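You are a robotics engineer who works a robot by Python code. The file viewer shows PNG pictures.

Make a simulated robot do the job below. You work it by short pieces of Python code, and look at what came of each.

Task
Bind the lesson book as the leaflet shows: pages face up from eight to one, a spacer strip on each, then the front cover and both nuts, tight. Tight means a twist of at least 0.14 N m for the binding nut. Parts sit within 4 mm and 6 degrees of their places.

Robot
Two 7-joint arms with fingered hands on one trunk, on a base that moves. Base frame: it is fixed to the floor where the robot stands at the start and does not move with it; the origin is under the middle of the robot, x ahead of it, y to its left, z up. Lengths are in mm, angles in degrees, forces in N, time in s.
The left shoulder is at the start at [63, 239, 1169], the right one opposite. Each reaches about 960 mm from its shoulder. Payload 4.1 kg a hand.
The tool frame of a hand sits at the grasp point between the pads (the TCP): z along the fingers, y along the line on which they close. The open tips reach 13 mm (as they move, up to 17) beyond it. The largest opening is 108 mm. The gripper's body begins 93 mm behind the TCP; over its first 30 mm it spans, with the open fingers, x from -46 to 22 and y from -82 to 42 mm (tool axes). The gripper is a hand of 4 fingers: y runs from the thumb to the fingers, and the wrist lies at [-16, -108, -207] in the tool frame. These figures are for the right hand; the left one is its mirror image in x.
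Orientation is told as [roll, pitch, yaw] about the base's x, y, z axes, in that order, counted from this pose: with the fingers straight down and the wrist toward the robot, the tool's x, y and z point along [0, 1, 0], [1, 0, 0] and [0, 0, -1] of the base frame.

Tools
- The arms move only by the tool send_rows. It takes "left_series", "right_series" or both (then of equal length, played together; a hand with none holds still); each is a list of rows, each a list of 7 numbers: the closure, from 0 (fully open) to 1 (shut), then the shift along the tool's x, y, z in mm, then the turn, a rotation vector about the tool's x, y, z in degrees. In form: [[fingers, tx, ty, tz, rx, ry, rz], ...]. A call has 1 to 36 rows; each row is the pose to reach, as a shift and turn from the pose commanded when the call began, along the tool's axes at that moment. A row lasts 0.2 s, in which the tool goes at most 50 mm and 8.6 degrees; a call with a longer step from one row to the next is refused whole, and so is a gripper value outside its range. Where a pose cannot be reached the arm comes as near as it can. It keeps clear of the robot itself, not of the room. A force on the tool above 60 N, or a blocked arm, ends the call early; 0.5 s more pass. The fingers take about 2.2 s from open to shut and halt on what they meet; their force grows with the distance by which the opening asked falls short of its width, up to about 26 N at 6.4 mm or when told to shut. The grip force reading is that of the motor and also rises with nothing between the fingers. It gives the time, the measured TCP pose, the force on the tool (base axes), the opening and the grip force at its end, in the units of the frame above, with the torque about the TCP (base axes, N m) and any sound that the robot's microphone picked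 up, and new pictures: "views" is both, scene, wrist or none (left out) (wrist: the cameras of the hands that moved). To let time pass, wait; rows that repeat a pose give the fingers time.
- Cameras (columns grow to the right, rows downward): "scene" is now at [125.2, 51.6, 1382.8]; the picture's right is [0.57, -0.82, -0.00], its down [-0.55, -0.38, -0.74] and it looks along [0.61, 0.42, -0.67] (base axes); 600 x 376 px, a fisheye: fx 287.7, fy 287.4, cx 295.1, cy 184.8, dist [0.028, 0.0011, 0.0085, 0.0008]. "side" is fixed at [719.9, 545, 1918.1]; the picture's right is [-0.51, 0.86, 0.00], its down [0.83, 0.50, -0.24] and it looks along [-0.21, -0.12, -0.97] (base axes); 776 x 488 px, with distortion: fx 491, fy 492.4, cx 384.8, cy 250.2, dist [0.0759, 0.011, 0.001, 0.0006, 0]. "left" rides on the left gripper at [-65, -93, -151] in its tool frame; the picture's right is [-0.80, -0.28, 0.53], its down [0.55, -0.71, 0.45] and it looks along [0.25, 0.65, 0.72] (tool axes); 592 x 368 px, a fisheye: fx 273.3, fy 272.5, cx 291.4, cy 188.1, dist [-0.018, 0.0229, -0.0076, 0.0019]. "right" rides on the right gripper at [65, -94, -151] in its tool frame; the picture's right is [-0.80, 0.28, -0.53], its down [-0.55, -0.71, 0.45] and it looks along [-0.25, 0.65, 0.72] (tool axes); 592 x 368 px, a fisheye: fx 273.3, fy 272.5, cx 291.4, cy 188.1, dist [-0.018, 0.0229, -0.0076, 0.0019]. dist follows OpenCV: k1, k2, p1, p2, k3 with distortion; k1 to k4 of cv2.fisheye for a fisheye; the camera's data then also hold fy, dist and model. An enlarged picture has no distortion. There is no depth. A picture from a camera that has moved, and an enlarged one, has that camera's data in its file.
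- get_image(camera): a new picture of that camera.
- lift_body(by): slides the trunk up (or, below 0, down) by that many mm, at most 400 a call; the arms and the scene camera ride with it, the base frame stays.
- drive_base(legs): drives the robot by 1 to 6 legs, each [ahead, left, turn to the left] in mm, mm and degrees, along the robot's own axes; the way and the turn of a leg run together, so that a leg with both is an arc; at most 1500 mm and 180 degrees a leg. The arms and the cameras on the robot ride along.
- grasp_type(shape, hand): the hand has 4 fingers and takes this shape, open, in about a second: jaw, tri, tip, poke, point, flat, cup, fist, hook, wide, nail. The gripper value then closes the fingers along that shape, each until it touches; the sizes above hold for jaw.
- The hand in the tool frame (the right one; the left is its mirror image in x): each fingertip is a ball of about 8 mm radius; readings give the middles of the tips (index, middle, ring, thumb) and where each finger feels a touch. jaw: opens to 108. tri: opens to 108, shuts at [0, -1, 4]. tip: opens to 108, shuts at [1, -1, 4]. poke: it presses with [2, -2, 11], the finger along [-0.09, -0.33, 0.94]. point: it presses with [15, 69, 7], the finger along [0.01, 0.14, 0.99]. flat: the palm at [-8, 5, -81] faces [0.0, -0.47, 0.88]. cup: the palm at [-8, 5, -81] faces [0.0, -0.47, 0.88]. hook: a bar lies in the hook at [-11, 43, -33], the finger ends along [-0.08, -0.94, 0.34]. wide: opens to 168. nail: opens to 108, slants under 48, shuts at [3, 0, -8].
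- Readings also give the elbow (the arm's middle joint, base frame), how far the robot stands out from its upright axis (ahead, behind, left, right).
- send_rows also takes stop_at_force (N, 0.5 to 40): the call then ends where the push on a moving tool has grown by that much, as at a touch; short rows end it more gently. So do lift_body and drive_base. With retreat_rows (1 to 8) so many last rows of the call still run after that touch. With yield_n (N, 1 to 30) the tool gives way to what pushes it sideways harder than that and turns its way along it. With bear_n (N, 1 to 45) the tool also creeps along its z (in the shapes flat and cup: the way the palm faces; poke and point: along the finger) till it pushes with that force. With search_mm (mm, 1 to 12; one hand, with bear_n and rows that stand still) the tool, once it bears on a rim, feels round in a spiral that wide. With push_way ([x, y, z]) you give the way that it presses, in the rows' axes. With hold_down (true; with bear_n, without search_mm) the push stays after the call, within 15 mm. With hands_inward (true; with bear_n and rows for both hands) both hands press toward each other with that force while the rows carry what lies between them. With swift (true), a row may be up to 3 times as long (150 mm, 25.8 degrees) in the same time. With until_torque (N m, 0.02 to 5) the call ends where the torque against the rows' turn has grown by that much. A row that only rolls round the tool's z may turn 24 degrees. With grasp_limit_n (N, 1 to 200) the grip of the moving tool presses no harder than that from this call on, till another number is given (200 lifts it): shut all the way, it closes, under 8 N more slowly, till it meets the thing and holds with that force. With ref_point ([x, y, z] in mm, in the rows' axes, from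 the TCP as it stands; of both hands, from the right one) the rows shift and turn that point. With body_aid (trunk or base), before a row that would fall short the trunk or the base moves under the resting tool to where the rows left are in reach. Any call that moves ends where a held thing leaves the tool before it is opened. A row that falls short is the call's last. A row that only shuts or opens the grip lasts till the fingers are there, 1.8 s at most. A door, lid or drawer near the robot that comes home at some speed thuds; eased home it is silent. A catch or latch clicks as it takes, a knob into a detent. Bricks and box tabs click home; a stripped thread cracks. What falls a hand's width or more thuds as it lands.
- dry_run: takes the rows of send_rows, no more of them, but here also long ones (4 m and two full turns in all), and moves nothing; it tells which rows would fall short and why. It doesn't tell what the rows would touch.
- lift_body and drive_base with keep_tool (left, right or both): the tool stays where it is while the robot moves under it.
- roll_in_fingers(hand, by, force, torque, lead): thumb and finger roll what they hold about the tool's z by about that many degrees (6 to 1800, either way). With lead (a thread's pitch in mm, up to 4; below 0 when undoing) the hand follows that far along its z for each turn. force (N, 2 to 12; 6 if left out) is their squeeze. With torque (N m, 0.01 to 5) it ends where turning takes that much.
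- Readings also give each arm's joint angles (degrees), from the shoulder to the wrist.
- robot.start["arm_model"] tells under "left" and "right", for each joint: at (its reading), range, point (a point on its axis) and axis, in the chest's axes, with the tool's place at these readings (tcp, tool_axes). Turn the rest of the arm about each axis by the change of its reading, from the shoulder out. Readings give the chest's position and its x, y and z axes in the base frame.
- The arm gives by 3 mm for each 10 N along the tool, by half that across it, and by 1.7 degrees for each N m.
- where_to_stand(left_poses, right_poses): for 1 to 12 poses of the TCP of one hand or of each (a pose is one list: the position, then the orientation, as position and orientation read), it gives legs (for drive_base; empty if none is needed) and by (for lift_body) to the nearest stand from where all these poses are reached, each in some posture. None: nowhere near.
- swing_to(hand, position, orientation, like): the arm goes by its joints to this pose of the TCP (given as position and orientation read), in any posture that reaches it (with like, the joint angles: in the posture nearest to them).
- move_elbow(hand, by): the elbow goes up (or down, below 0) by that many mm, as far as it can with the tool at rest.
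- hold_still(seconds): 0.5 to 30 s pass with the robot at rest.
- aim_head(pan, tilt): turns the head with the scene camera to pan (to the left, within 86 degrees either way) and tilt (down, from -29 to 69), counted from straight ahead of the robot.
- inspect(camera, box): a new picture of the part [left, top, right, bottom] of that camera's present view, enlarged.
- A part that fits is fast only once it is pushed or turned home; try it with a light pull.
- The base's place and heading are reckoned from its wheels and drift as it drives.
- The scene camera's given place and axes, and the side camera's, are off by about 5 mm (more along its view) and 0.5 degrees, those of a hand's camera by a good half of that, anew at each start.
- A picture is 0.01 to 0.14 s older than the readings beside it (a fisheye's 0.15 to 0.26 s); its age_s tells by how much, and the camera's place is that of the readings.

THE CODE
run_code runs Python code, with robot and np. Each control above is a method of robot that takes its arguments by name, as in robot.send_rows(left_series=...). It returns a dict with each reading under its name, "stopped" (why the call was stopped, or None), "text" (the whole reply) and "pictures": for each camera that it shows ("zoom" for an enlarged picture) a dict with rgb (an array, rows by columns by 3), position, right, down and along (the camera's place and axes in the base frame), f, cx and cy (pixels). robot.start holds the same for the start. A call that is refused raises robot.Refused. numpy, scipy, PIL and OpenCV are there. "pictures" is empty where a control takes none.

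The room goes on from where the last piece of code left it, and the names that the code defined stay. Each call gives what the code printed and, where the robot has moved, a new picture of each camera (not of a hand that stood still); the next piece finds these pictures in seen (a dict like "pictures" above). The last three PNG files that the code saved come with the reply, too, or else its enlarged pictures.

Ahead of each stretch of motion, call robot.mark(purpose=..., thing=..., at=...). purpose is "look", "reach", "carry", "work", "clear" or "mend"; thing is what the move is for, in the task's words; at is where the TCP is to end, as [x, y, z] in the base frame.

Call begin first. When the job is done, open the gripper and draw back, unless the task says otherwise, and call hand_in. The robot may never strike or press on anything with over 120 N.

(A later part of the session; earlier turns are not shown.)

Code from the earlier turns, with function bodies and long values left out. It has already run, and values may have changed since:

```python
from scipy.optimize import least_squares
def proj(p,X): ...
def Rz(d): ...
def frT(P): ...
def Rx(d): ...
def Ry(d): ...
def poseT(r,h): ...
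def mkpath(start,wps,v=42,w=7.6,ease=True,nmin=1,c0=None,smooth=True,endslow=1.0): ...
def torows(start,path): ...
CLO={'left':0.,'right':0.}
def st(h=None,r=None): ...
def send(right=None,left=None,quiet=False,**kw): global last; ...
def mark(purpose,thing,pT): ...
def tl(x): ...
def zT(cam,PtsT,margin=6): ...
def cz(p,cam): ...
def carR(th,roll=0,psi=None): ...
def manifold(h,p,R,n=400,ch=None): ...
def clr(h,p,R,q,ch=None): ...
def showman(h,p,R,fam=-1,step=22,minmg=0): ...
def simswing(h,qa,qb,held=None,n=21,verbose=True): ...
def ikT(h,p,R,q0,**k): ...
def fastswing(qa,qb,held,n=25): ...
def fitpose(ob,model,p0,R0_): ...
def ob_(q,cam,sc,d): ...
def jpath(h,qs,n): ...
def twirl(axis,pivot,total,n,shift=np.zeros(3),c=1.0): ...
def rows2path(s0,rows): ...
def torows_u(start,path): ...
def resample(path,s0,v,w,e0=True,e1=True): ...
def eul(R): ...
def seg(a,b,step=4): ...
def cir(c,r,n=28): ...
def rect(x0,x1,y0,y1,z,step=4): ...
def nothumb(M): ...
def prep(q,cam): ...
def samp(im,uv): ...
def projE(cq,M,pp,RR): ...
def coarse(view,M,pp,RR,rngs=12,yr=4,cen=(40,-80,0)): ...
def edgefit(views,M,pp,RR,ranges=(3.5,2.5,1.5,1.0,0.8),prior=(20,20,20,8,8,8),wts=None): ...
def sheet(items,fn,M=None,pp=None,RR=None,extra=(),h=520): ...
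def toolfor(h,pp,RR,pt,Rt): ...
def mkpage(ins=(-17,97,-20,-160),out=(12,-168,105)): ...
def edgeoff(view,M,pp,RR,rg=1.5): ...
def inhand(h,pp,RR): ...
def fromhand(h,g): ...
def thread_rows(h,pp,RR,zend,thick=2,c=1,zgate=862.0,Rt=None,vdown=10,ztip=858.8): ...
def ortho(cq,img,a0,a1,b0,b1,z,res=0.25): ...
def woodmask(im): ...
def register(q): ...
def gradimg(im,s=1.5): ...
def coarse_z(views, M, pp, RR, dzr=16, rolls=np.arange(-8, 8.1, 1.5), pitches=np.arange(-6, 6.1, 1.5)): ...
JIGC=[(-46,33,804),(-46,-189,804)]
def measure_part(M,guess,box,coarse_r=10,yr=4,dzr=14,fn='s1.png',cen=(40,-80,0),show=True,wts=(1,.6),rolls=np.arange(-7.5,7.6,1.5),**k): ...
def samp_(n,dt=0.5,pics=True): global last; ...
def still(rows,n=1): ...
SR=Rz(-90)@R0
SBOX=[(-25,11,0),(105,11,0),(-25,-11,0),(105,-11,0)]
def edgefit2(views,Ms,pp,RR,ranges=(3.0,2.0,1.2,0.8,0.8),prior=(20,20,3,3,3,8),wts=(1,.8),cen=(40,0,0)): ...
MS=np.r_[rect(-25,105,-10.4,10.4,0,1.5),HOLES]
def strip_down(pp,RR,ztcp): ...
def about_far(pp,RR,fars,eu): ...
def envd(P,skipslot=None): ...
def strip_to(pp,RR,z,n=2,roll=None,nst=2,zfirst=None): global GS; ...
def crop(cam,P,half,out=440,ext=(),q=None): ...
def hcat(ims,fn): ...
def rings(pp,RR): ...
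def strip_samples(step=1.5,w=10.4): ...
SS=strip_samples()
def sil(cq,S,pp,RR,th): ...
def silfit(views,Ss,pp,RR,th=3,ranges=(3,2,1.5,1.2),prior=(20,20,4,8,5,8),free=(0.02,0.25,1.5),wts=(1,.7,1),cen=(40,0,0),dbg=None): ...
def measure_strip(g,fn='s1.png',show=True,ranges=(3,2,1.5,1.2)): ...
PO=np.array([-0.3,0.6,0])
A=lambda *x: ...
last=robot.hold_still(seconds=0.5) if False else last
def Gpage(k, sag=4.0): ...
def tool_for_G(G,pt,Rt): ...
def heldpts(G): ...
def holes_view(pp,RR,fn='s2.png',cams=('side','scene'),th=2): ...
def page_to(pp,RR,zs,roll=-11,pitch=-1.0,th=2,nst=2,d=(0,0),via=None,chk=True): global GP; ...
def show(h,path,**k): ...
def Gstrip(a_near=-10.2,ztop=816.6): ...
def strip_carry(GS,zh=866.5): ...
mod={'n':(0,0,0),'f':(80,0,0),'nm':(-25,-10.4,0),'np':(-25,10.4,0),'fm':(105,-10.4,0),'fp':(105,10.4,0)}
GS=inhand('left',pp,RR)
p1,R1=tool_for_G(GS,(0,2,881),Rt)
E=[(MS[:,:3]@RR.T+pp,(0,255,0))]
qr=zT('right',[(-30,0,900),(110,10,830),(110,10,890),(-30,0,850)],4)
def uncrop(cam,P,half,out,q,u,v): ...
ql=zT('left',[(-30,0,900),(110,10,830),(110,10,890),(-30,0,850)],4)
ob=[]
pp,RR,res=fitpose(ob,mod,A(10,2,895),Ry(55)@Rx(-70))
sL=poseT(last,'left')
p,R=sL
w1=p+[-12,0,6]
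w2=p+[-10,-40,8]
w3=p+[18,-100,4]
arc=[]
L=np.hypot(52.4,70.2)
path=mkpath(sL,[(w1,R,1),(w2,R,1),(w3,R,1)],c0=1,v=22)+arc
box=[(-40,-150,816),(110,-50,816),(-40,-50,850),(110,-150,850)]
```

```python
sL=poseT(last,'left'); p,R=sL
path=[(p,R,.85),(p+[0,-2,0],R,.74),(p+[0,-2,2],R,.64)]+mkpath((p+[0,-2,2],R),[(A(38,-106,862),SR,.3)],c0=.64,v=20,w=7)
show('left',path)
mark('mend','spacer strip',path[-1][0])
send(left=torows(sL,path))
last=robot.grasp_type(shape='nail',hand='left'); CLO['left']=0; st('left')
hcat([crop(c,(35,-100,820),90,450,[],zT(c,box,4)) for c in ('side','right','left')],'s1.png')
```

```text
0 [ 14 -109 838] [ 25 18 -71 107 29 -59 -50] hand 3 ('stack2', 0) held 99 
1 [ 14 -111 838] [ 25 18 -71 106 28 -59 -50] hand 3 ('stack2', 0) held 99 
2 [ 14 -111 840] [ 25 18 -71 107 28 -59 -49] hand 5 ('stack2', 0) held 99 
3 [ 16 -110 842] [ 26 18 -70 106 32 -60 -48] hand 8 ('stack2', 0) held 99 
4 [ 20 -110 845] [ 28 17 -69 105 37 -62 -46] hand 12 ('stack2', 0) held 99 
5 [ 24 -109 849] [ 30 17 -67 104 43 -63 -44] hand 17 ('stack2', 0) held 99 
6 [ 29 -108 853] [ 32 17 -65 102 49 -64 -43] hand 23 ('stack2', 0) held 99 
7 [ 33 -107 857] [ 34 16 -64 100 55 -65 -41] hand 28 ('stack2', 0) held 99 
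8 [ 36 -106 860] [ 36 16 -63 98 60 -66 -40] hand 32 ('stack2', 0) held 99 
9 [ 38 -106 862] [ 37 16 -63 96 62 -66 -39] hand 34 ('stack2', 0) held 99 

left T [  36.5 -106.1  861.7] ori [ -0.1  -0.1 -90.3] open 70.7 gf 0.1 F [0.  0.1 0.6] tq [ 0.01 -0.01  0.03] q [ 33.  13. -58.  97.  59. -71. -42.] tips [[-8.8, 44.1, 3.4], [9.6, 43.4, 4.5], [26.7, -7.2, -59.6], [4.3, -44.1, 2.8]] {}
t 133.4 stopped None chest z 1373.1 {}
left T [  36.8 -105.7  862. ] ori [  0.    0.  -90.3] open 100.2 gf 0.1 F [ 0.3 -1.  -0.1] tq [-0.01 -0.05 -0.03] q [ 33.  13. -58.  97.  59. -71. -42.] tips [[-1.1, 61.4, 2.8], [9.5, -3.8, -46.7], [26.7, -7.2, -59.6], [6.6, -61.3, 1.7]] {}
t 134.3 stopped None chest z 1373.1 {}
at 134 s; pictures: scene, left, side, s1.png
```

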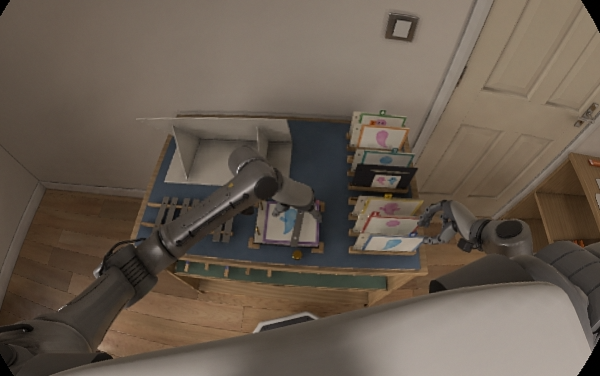

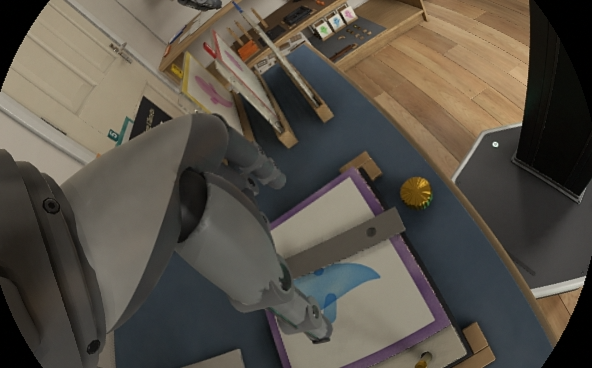

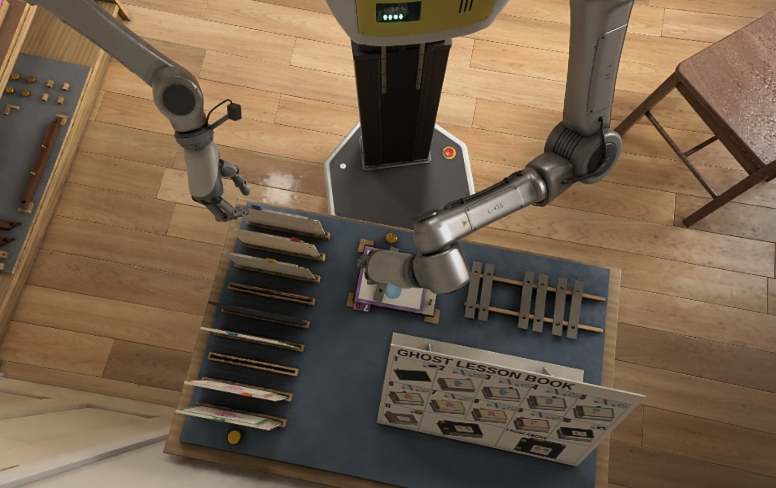

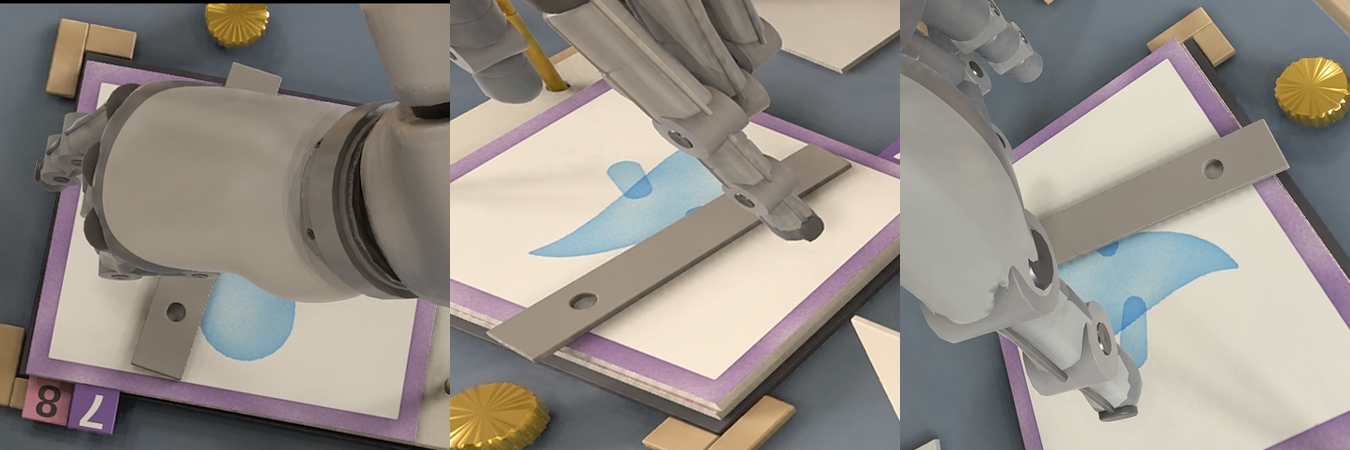

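```python
qd=zT('side',box,4)
def onz_crop(cam,P,half,out,q,u,v,z):
    c,uu,vv=uncrop(cam,P,half,out,q,u,v); 
    r=least_squares(lambda x:proj(c,frT(A(x[0],x[1],z)))[0]-[uu,vv],[P[0],P[1]]); return A(*r.x,z)
f=onz_crop('side',(35,-100,820),90,450,qd,176,311.5,819.3); e1=onz_crop('side',(35,-100,820),90,450,qd,233,62,819.3); e2=onz_crop('side',(35,-100,820),90,450,qd,281,75,819.3)
print(f,e1,e2); ex=(f-(e1+e2)/2); print(np.linalg.norm(ex)); ex/=np.linalg.norm(ex); yaw=np.degrees(np.arctan2(ex[1],ex[0])); print(yaw)
pp,RR=measure_strip((f-80*ex,Rz(yaw)))
```

```text
[  72.91 -112.54  819.3 ] [ -31.88 -109.52  819.3 ] [-30.24 -89.39 819.3 ]
104.78886548970105
-7.175869585126902
strip [  -6.35 -102.33  819.07] [-2.24 -0.84 -7.26] far hole [  73.   -112.45  820.24] [(91, 0.14), (78, 0.14), (83, 0.14)] offs [[0.0, 0.0, -0.0], [0.1, 0.6, 0.6]]
at 137 s; pictures: s1.png
```

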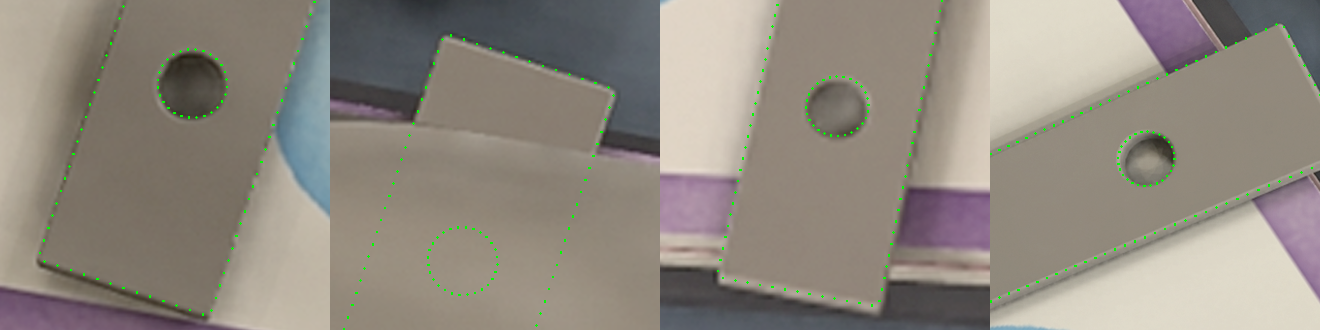

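```python
RR=Rz(-7.26); cen=A(*(pp+40*RR[:,0])[:2],0); Rn=RR@SR
sL=poseT(last,'left'); p,R=sL
tgt=cen+[0,-0.5,827]
path=[(p+(tgt-p)*f,Rn if f>.2 else Rz(-3)@SR,c) for f,c in zip((.1,.25,.4,.55,.7,.82,.92,1,1),(.1,.2,.3,.4,.5,.6,.68,.71,.71))]
mark('mend','spacer strip',cen+[0,0,821])
send(left=torows(sL,path))
send(left=[[.71,0,0,0,0,0,0]]*4,bear_n=3)
bx=[cen+A(a,b,z) for a in (-30,30) for b in (-55,55) for z in (816,850)]
hcat([crop(c,cen+[0,0,822],50,450,[],zT(c,bx,4)) for c in ('scene','right','left')],'s1.png')
```

```text
left T [  32.8 -108.7  826.9] ori [ -0.1   0.1 -96.5] open 35.6 gf 1.3 F [-1.1 -0.2 -0.4] tq [-0.01  0.03  0.01] q [ 34.  12. -60.  90.  63. -69. -51.] tips [[-0.8, 24.2, -6.5], [9.3, -4.2, -50.8], [27.4, -7.7, -59.2], [1.3, -27.9, -9.8]] {}
t 138.9 stopped None chest z 1373.1 {}
left T [  33.9 -106.4  821.7] ori [ -0.2   0.1 -96.5] open 31.3 gf 0.0 F [-0.4  0.   0.2] tq [ 0.01 -0.01  0.02] q [ 34.  12. -60.  89.  63. -69. -52.] tips [[-1.2, 23.2, -7.1], [9.0, -4.8, -49.8], [27.3, -7.0, -60.3], [0.2, -24.7, -8.7]] {}
t 140.0 stopped None chest z 1373.1 {}
at 140 s; pictures: scene, left, side, s1.png
```

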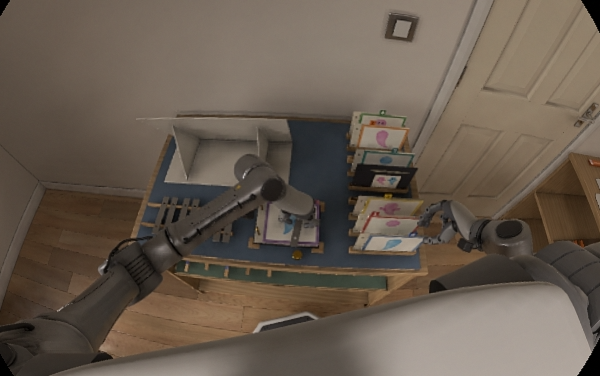

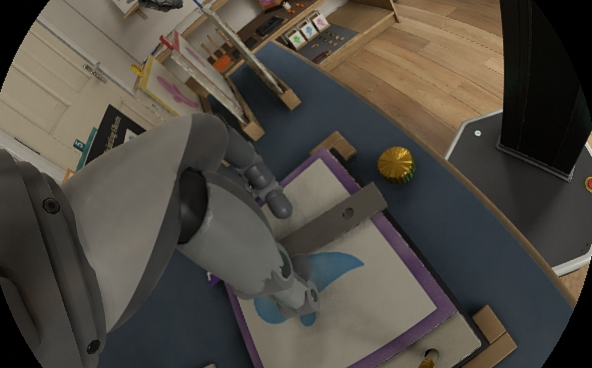

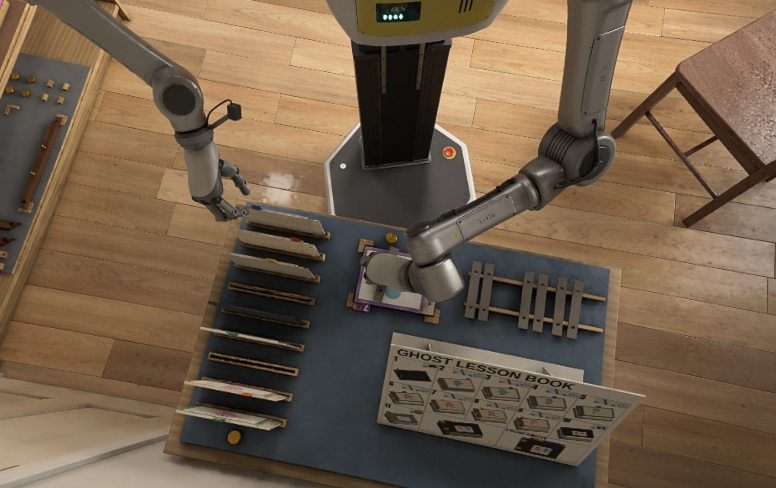

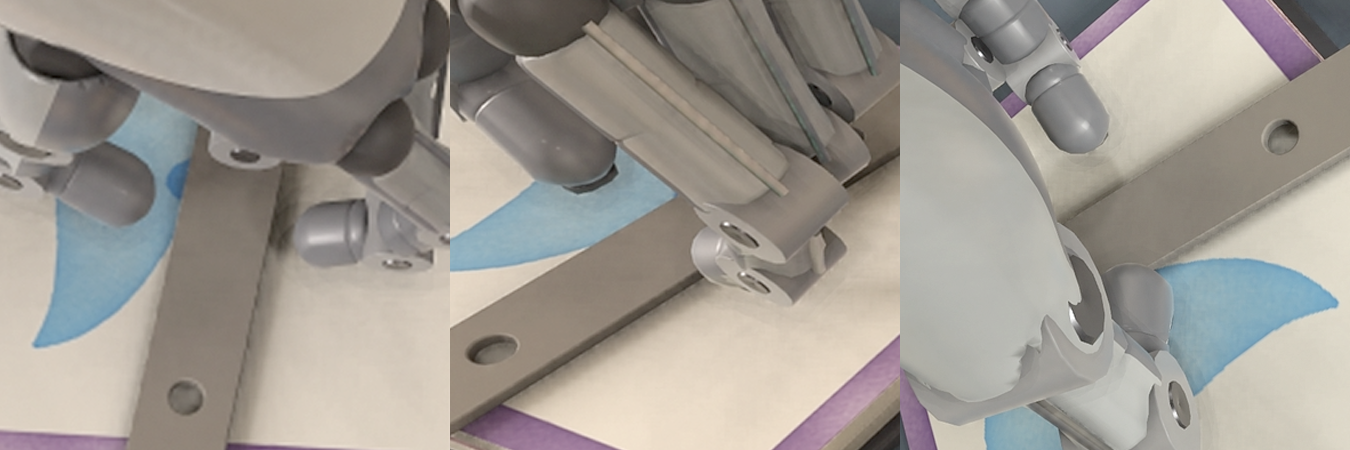

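```python
send(left=[[.71,0,0,0,0,0,0]]*4,bear_n=3)
if abs(last['left_contact_force'][2])>1.5:
    send(left=[[1,0,0,0,0,0,0]]*3,bear_n=3,grasp_limit_n=5)
hcat([crop(c,cen+[0,0,822],50,450,[],zT(c,bx,4)) for c in ('scene','right','left')],'s1.png')
```

```text
left T [  32.1 -107.   819.1] ori [ -0.2   0.1 -96.5] open 31.3 gf 0.0 F [ 0.2 -0.4 -0.5] tq [ 0.02 -0.02  0.  ] q [ 34.  12. -60.  88.  63. -69. -52.] tips [[-1.2, 23.2, -7.1], [9.0, -4.8, -49.8], [27.3, -7.0, -60.3], [0.2, -24.7, -8.7]] {}
t 141.1 stopped None chest z 1373.1 {}
at 141 s; pictures: scene, left, side, s1.png
```

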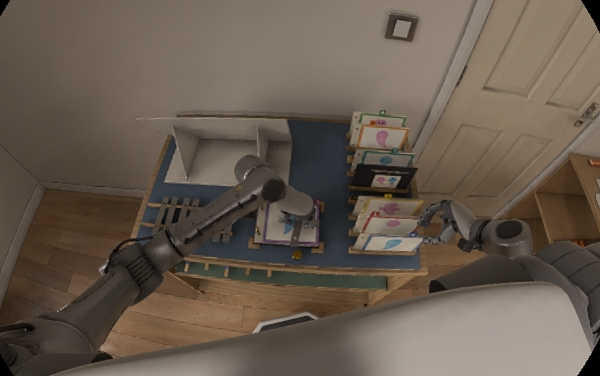

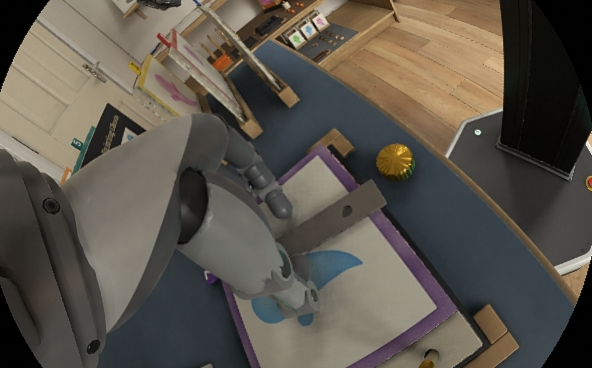

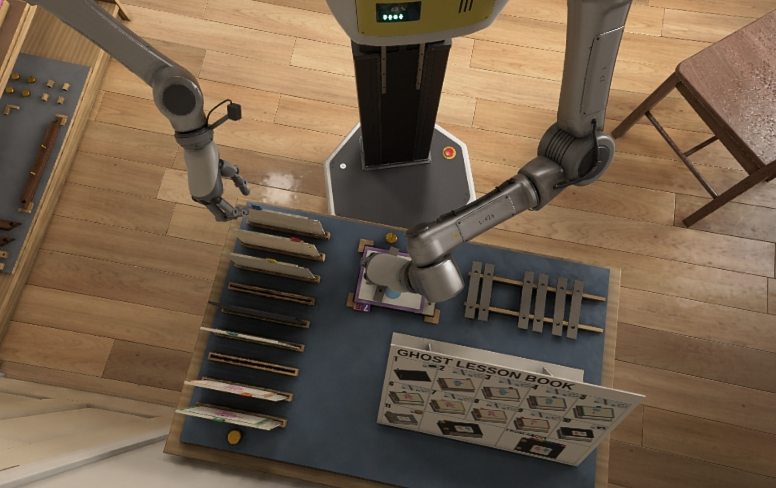

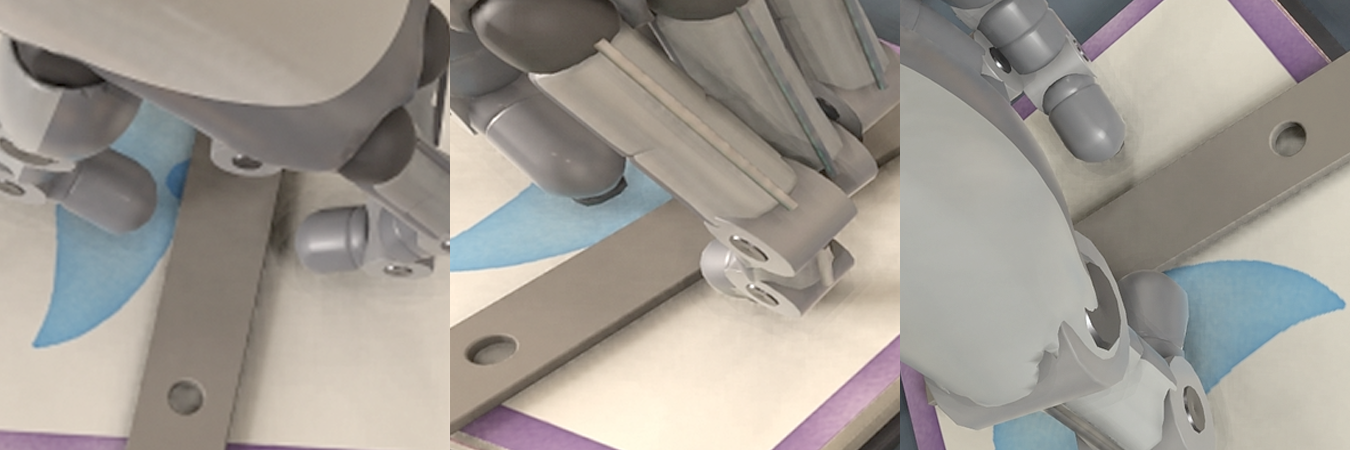

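```python
send(left=[[.71,0,0,1,0,0,0]]*5,bear_n=3)
if abs(last['left_contact_force'][2])>1.5:
    send(left=[[1,0,0,0,0,0,0]]*3,bear_n=3,grasp_limit_n=5)
hcat([crop(c,cen+[0,0,822],50,450,[],zT(c,bx,4)) for c in ('scene','right','left')],'s1.png')
```

```text
left T [  34.1 -109.4  816. ] ori [ -0.2  -0.2 -97. ] open 32.3 gf 0.0 F [-0.1 -0.1  4.4] tq [-0.04  0.06  0.02] q [ 34.  11. -60.  88.  64. -68. -53.] tips [[-1.5, 22.2, -8.2], [9.0, -4.8, -49.8], [27.3, -7.0, -60.3], [0.2, -24.7, -8.7]] {'left_touch': [[-5.2, 20.3, 1.0], None, None, [-5.3, -20.2, 0.6]]}
t 142.3 stopped None chest z 1373.1 {}
left T [  33.7 -109.5  816.5] ori [ -0.1  -0.2 -96.7] open 13.6 gf 5.0 F [ 0.3 -0.3  3.8] tq [-0.05 -0.   -0.01] q [ 34.  11. -60.  88.  64. -68. -53.] tips [[-1.8, 16.8, -8.0], [9.4, -4.2, -50.9], [27.3, -7.0, -60.3], [-1.3, -15.7, -8.4]] {'left_touch': [[-4.5, 12.7, 0.3], None, None, [2.7, -9.7, -1.4]]}
t 143.4 stopped None chest z 1373.1 {}
at 143 s; pictures: scene, left, side, s1.png
```

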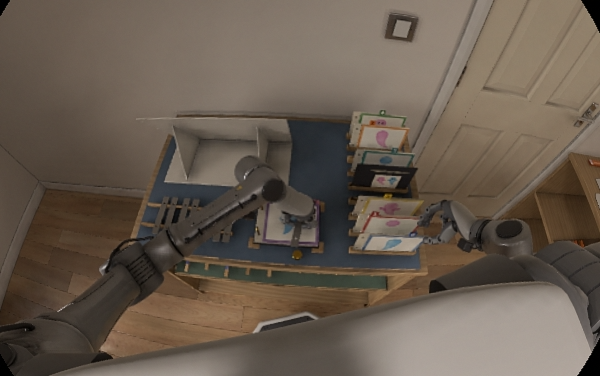

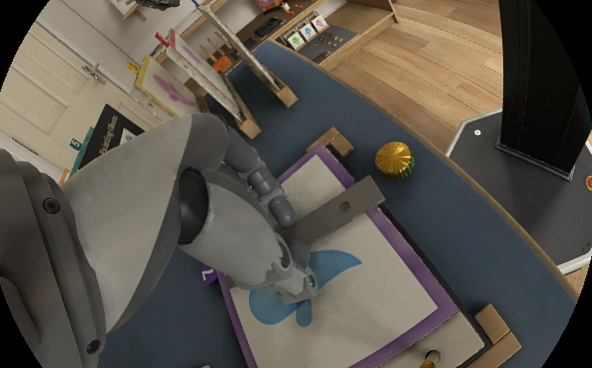

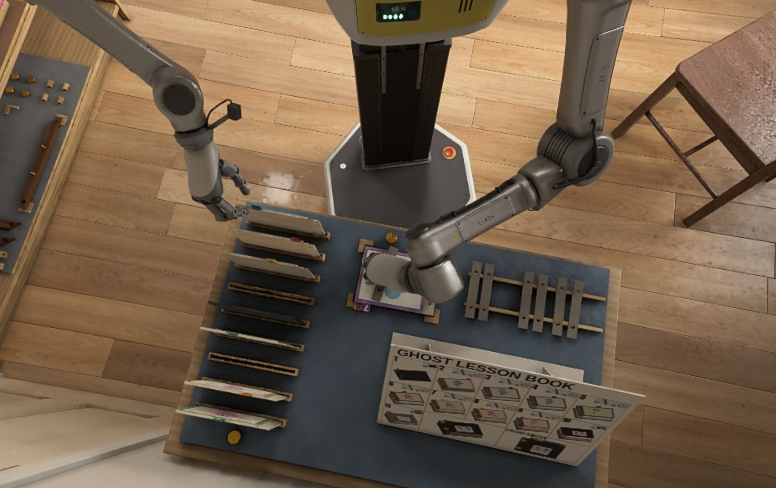

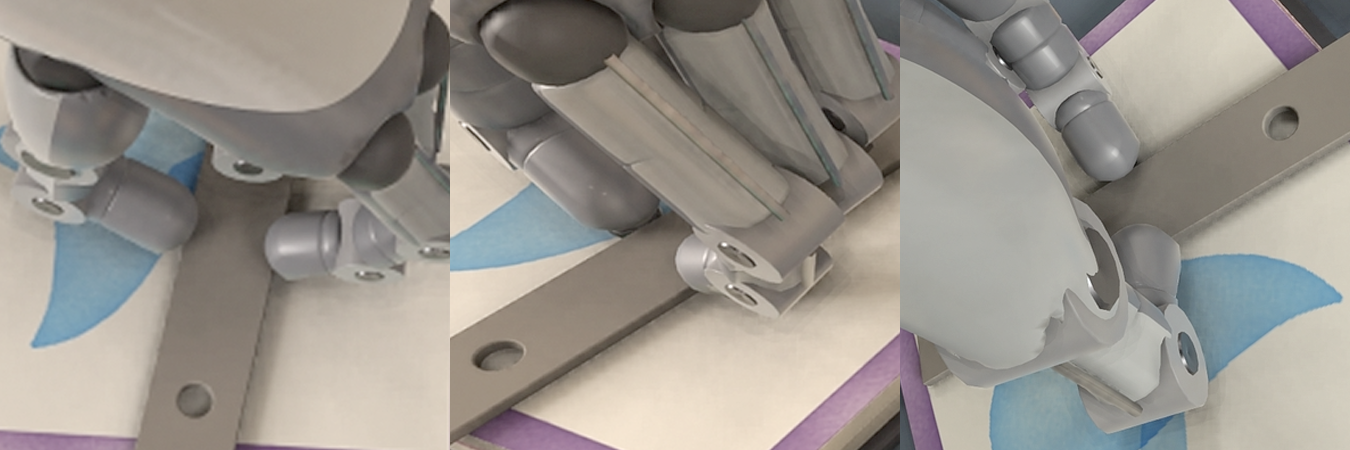

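```python
GS=inhand('left',pp*[1,1,0]+[0.5,-1.5,819.0],RR); print(GS[0])
mark('carry','spacer strip',poseT(last,'left')[0]+[0,0,32])
send(left=[[1,0,0,-z,0,0,0] for z in (3,8,16,24,32,32)])
pp,RR=measure_strip(fromhand('left',GS)); GS=inhand('left',pp,RR); print(GS[0],eul(SR@GS[1]))
bx=[cen+A(a,b,z+32) for a in (-30,30) for b in (-55,55) for z in (816,850)]
hcat([crop(c,cen+[0,0,852],40,450,[],zT(c,bx,4)) for c in ('scene','right','left')],'s2.png')
```

```text
[-39.89  -0.95  -2.43]
left T [  33.6 -107.5  847.7] ori [  0.   -0.1 -96.7] open 14.9 gf 5.0 F [-0.6  0.1 -0.4] tq [ 0.   -0.02 -0.01] q [ 35.  13. -60.  93.  64. -71. -49.] tips [[-1.8, 16.8, -8.0], [8.5, -3.0, -61.5], [26.7, -5.3, -68.2], [-1.2, -15.1, -9.0]] {'left_touch': [[2.0, 12.5, -0.8], None, None, [3.4, -8.9, -0.3]]}
t 144.8 stopped None chest z 1373.1 {}
strip [  -6.82 -103.1   844.9 ] [-0.01 -2.68 -9.16] far hole [  72.07 -115.82  848.64] [(87, 0.06), (90, 0.08), (92, 0.04)] offs [[-0.1, -0.1, -0.1], [0.6, -0.4, 2.6]]
[-40.65   0.33   2.8 ] [ 0.09 -2.68 -2.45]
at 145 s; pictures: scene, left, side, s1.png, s2.png
```

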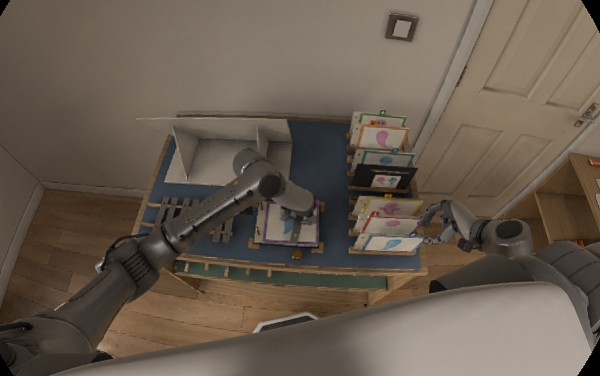

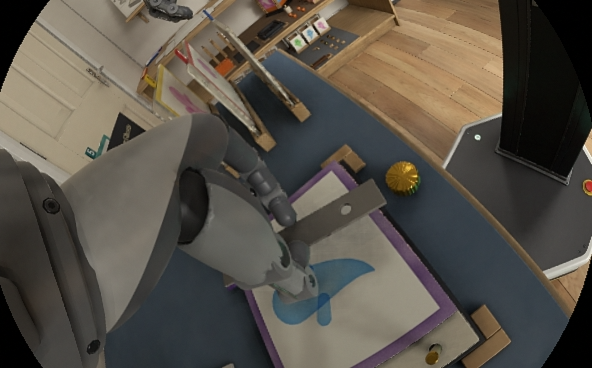

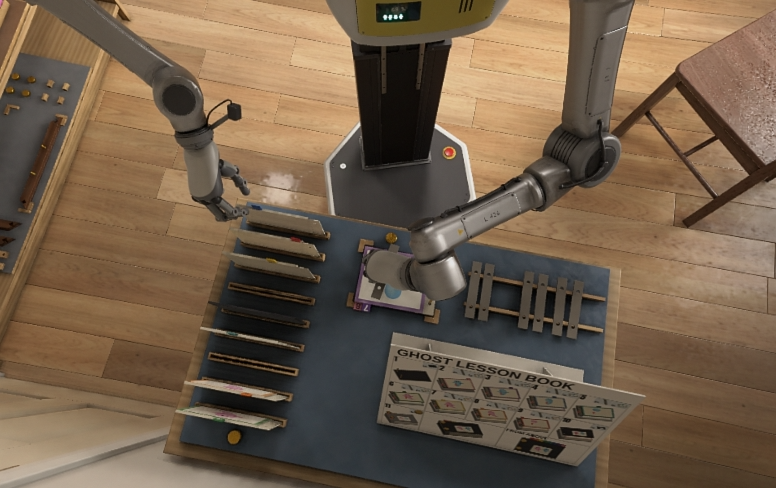

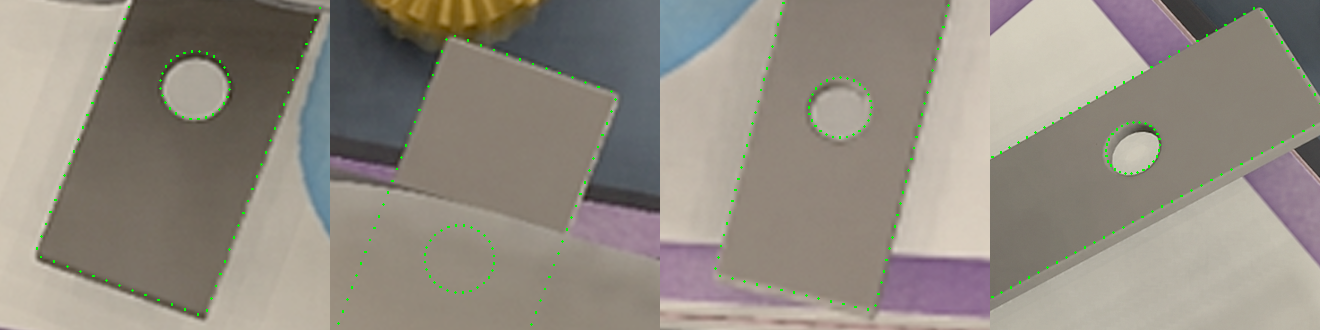

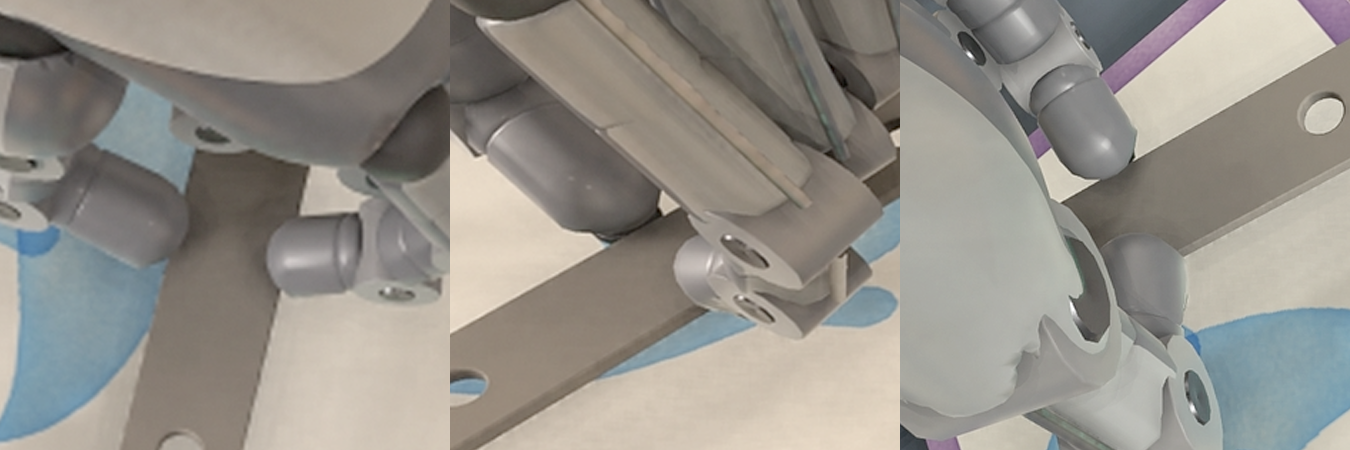

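```python
sL=poseT(last,'left'); p,R=sL; ph,Rh=tool_for_G(GS,(PO[0],PO[1],864.5),Ry(-0.5))
pathL=mkpath(sL,[(A(p[0]+2,p[1]+28,872),R,1),(ph+[0,-25,10],Rh,1),(ph,Rh,1)],c0=1,v=26,endslow=.6)
show('left',pathL)
mark('carry','spacer strip',ph)
send(left=still(torows(sL,pathL),2))
pp,RR=measure_strip(fromhand('left',GS))
```

```text
0 [ 34 -100 857] [ 36 15 -60 94 65 -71 -48] hand 29 ('stack2', 0) held 99 
1 [ 35 -85 870] [ 37 17 -59 97 67 -71 -48] hand 42 ('stack2', 0) held 99 
2 [ 37 -62 874] [ 37 20 -59 98 69 -70 -47] hand 44 ('posts', 12) held 99 
3 [ 40 -38 875] [ 36 23 -58 99 69 -69 -43] hand 34 ('posts', 12) held 99 
4 [ 40 -15 874] [ 36 25 -57 100 71 -68 -43] hand 24 ('posts', 0) held 99 
5 [ 40 -2 869] [ 36 27 -57 99 72 -67 -45] hand 17 ('posts', 0) held 99 
6 [ 40  3 866] [ 37 27 -58 99 73 -67 -46] hand 16 ('posts', 0) held 99 

left T [ 40.2   2.1 865.2] ori [ -2.2  -0.1 -87.7] open 14.9 gf 4.6 F [-0.2 -0.   0.4] tq [-0.03 -0.03 -0.05] q [ 33.  24. -52.  99.  69. -73. -47.] tips [[-1.8, 16.8, -8.0], [8.5, -3.0, -61.5], [26.7, -5.3, -68.2], [-1.2, -15.1, -9.0]] {'left_touch': [[3.2, 12.4, -1.1], None, None, [4.0, -9.8, -1.1]]}
t 146.8 stopped None chest z 1373.1 {}
strip [  0.64   1.2  865.95] [ 0.49 -2.98 -0.17] far hole [ 80.53   0.97 870.1 ] [(80, 0.13), (94, 0.11), (81, 0.13)] offs [[0.1, -0.2, -0.0], [-1.3, 0.1, 1.0]]
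at 147 s; pictures: scene, left, side, s1.png
```

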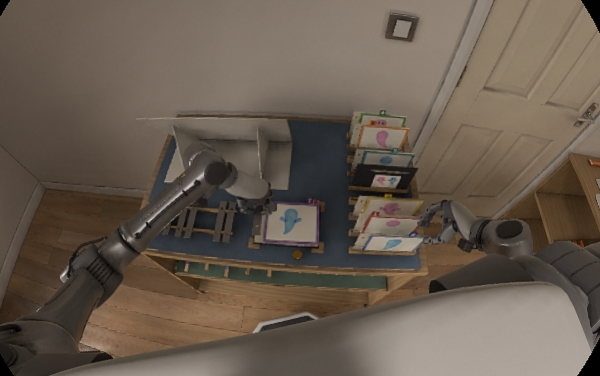

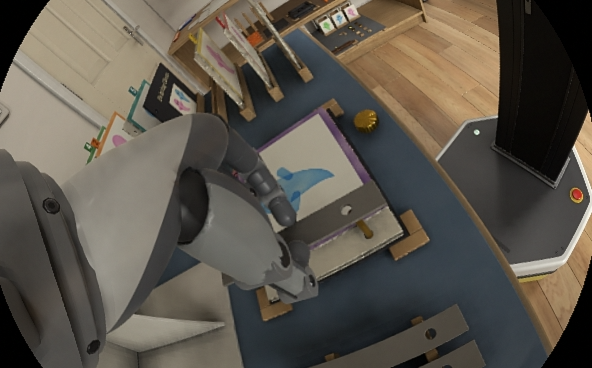

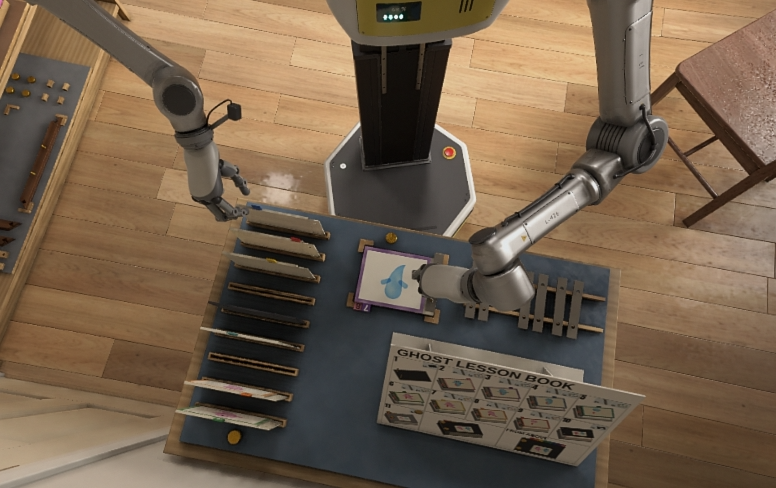

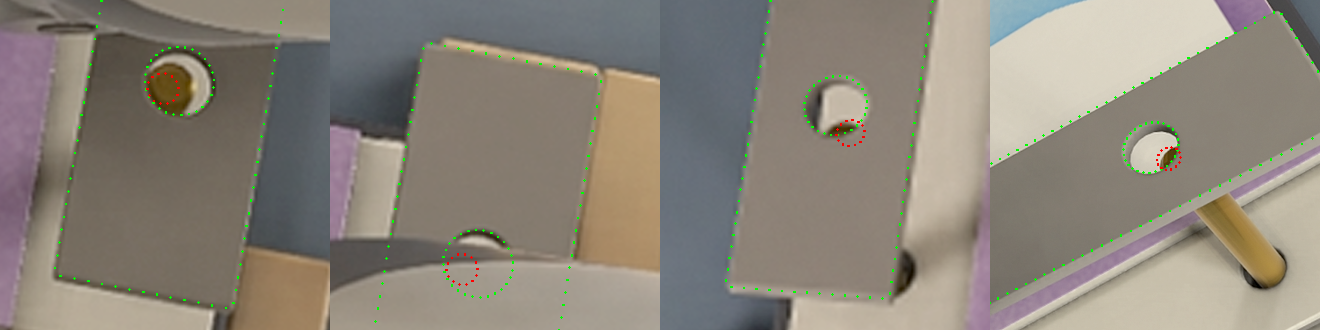

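```python
def measure_strip(g,fn='s1.png',show=True,ranges=(3,2,1.5,1.2),useR=True):
    pts=np.array(SBOX,float)@g[1].T+g[0]
    qd=zT('side',pts,9); qs,reg=register(zT('scene',np.r_[pts,JIGC],5))
    qs2=dict(zT('scene',pts,8)); qs2['position']=qs['position']
    ql=zT('left',np.array([(-25,11,0),(-25,-11,0),(30,11,0),(30,-11,0),(0,0,-20)])@g[1].T+g[0],12)
    items=[(qd,'side'),(qs2,'scene'),(ql,'left')]
    Ss=[SS[(SS[:,0]>74)|(SS[:,0]<-12)],SS[SS[:,0]<14],SS[SS[:,0]<18]]
    if useR:
        qr=zT('right',pts,6); items.append((qr,'right')); Ss.append(SS[(SS[:,0]>76)|(SS[:,0]<10)])
    views=[prep(*x) for x in items]
    pp,RR,qual,offs,data=silfit(views,Ss,*g,ranges=ranges,free=(0.02,0.25,1.5,2.5),wts=(1,.7,1,.7))
    print('strip',pp.round(2),eul(RR).round(2),'far hole',(pp+80*RR[:,0]).round(2),qual,'offs',offs[1:].round(1).tolist())
    if show:
        E=lambda o:[(MS[:,:3]@RR.T+pp+o,(0,255,0)),(np.r_[cir((0,0,858.8),1.8,14),cir((80,0,858.8),1.8,14)][:,:3]+o+PO,(255,0,0))]
        ims=[crop('side',pp+90*RR[:,0],19,300,E(0),qd),crop('scene',pp-8*RR[:,0],21,300,E(offs[1]),qs2),crop('left',pp-[0,0,4],24,300,E(offs[2]),ql)]
        if useR: ims+=[crop('right',pp+x*RR[:,0]-[0,0,4],28,300,E(offs[3]),qr) for x in (-2,84)]
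        hcat(ims,fn)
    return pp,RR
pp,RR=measure_strip((pp,RR))
```

```text
strip [  0.58   1.16 866.2 ] [ 0.66 -2.11 -0.13] far hole [ 80.53   0.98 869.14] [(79, 0.22), (94, 0.1), (75, 0.08), (79, 0.08)] offs [[0.1, -0.2, -0.0], [-1.2, 0.1, 0.7], [0.4, 1.0, -0.5]]
at 147 s; pictures: s1.png
```

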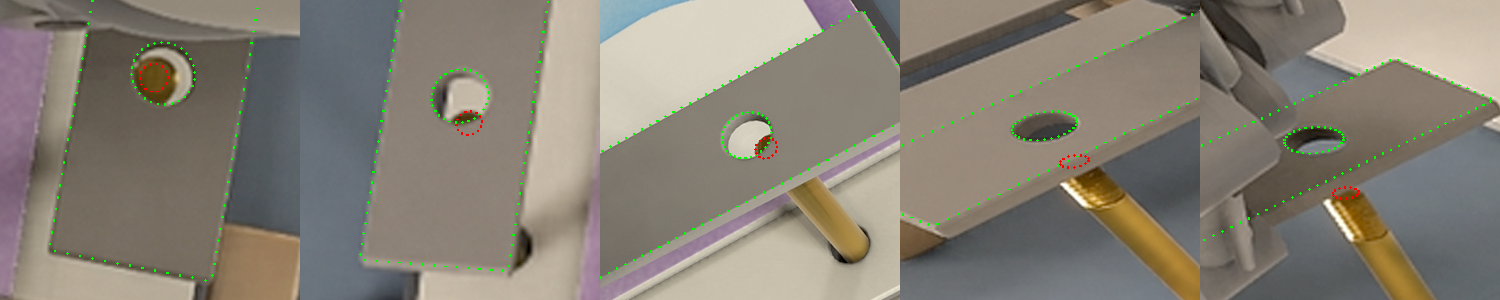

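```python
def strip_to(pp,RR,zs,nst=2,d=(0,0)):
    global GS
    GS=inhand('left',pp,RR); s=poseT(last,'left')
    Rt=Rx(np.clip(eul(RR)[0],-2,2)); off=(Rt@[0,0,-1.5])[:2]
    path=[(*tool_for_G(GS,(*(PO[:2]-off+np.array(d)),zz),Rt),1) for zz in zs]
    return still(torows(s,path),nst),path
rows,path=strip_to(pp,RR,[864,860.6]); print(np.round(rows,2))
mark('carry','spacer strip',path[-1][0])
send(left=rows)
pp,RR=measure_strip(fromhand('left',GS))
```

```text
[[ 1.   -0.83  0.44  3.69  0.08 -2.11 -0.13]
 [ 1.   -0.7   0.44  7.09  0.08 -2.11 -0.13]
 [ 1.   -0.7   0.44  7.09  0.08 -2.11 -0.13]
 [ 1.   -0.7   0.44  7.09  0.08 -2.11 -0.13]]
left T [ 40.2   2.8 858.8] ori [ -4.3   0.4 -87.9] open 14.9 gf 4.7 F [-0.6 -0.7 -0.3] tq [ 0.01 -0.01  0.02] q [ 34.  23. -52.  96.  70. -73. -47.] tips [[-1.8, 16.8, -8.0], [8.5, -3.0, -61.5], [26.7, -5.3, -68.2], [-1.2, -15.1, -9.0]] {'left_touch': [[4.0, 12.5, -1.2], None, None, [3.7, -10.2, -1.3]]}
t 147.8 stopped None chest z 1373.1 {}
strip [ -0.21   0.16 860.06] [ 0.84 -0.41 -0.12] far hole [ 79.79  -0.   860.64] [(78, 0.12), (92, 0.13), (91, 0.17), (85, 0.08)] offs [[-0.1, 0.0, -0.0], [-0.2, -0.0, 1.3], [-0.1, 0.7, 0.5]]
at 148 s; pictures: scene, left, side, s1.png
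```

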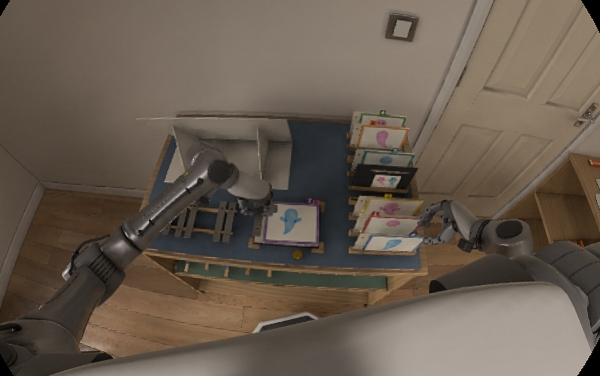

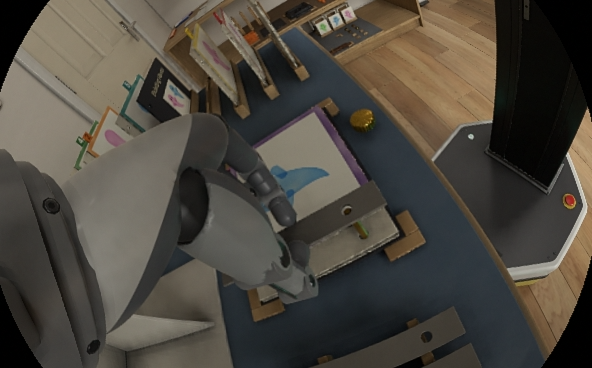

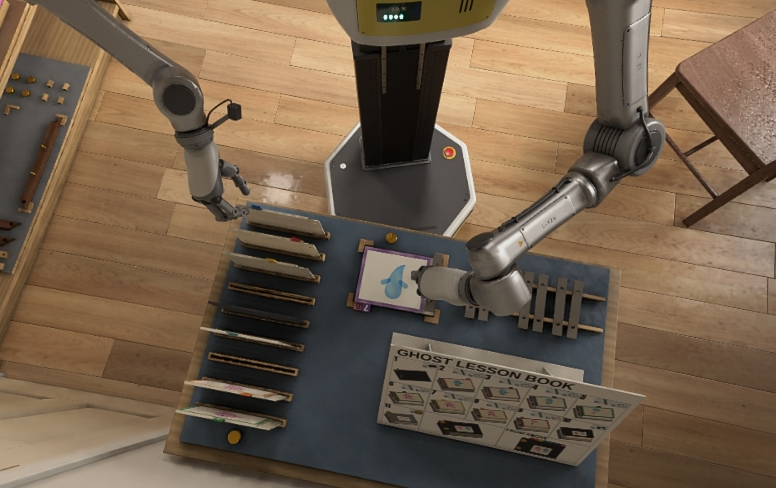

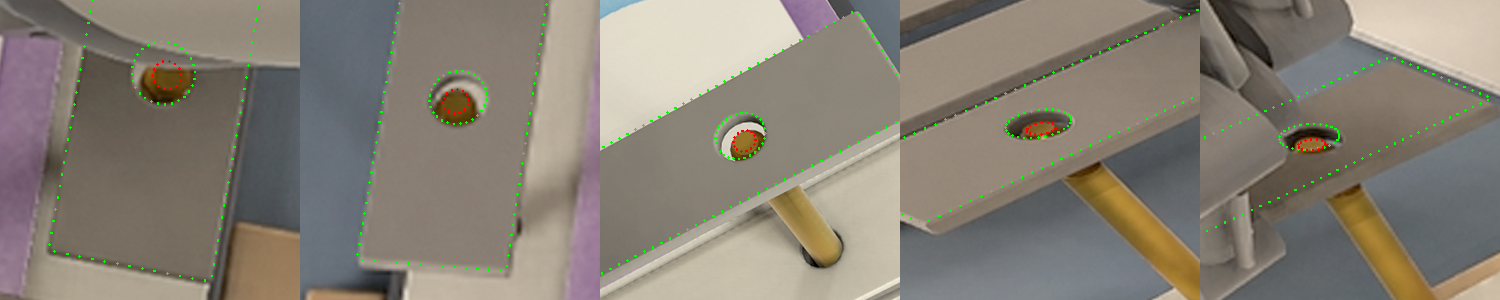

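```python
def strip_down(ztop_page,d=(0,0)):
    p,R=poseT(last,'left'); pe=A(p[0]+d[0],p[1]+d[1],ztop_page+3.6); n=max(3,int(np.ceil((p[2]-pe[2])/9))+1)
    f=np.linspace(0,1,n+1)[1:]; f=.5*f+.5*(1-np.cos(np.pi*f))/2
    mark('carry','spacer strip',pe)
    send(left=torows((p,R),[(p+(pe-p)*x,R,1) for x in f]),stop_at_force=3)
strip_down(816.2,d=(0,0.3))
def rail_strip(b0,a0=-10.2,yaw=0,fn=None):
    pts=np.array(SBOX,float)+[a0,b0,816.6]; qd=zT('side',pts,9); v=prep(qd,'side')
    pp,RR=coarse(v,MS,A(a0,b0,816.6),Rz(yaw),6,4,(40,0,0))
    pp,RR,qual,offs,data=silfit([v],[SS],pp,RR,ranges=(2,1.5,1.2),prior=(20,20,.01,.01,.01,8),free=(0.01,),wts=(1,))
    c=pp+40*RR[:,0]; print('rail strip centre',c.round(2),'yaw',round(eul(RR)[2],2),qual)
    return (c,eul(RR)[2]),crop('side',c,72,420,[(MS[:,:3]@RR.T+pp,(0,255,0))],qd)
RS={}; ims=[]
for i,b0 in ((6,320),(5,285.8),(4,243.6)):
    RS[i],im=rail_strip(b0); ims.append(im)
hcat(ims,'s1.png')
```

```text
left T [ 40.3   0.8 821.4] ori [ -4.3   0.4 -87.9] open 14.8 gf 5.2 F [-0.4 -0.1 -0.1] tq [ 0.01 -0.05 -0.02] q [ 32.  21. -54.  91.  69. -70. -52.] tips [[-1.8, 16.8, -8.0], [8.5, -3.0, -61.5], [26.7, -5.3, -68.2], [-1.2, -15.1, -9.0]] {'left_touch': [[2.6, 12.1, -1.5], None, [34.3, 2.5, -40.1], [4.0, -9.1, -1.6]]}
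t 150.2 stopped stopped in row 6 (left hand): the force on the tool changed by as much as was asked; the commanded pose now lies on the row's line, as far along as the tool got chest z 1373.1 {}
rail strip centre [ 29.37 320.98 816.6 ] yaw -2.35 [(245, 0.24)]
rail strip centre [ 29.48 286.71 816.6 ] yaw -0.05 [(249, 0.29)]
rail strip centre [ 30.05 243.9  816.6 ] yaw -0.01 [(250, 0.28)]
at 150 s; pictures: scene, left, side, s1.png
```

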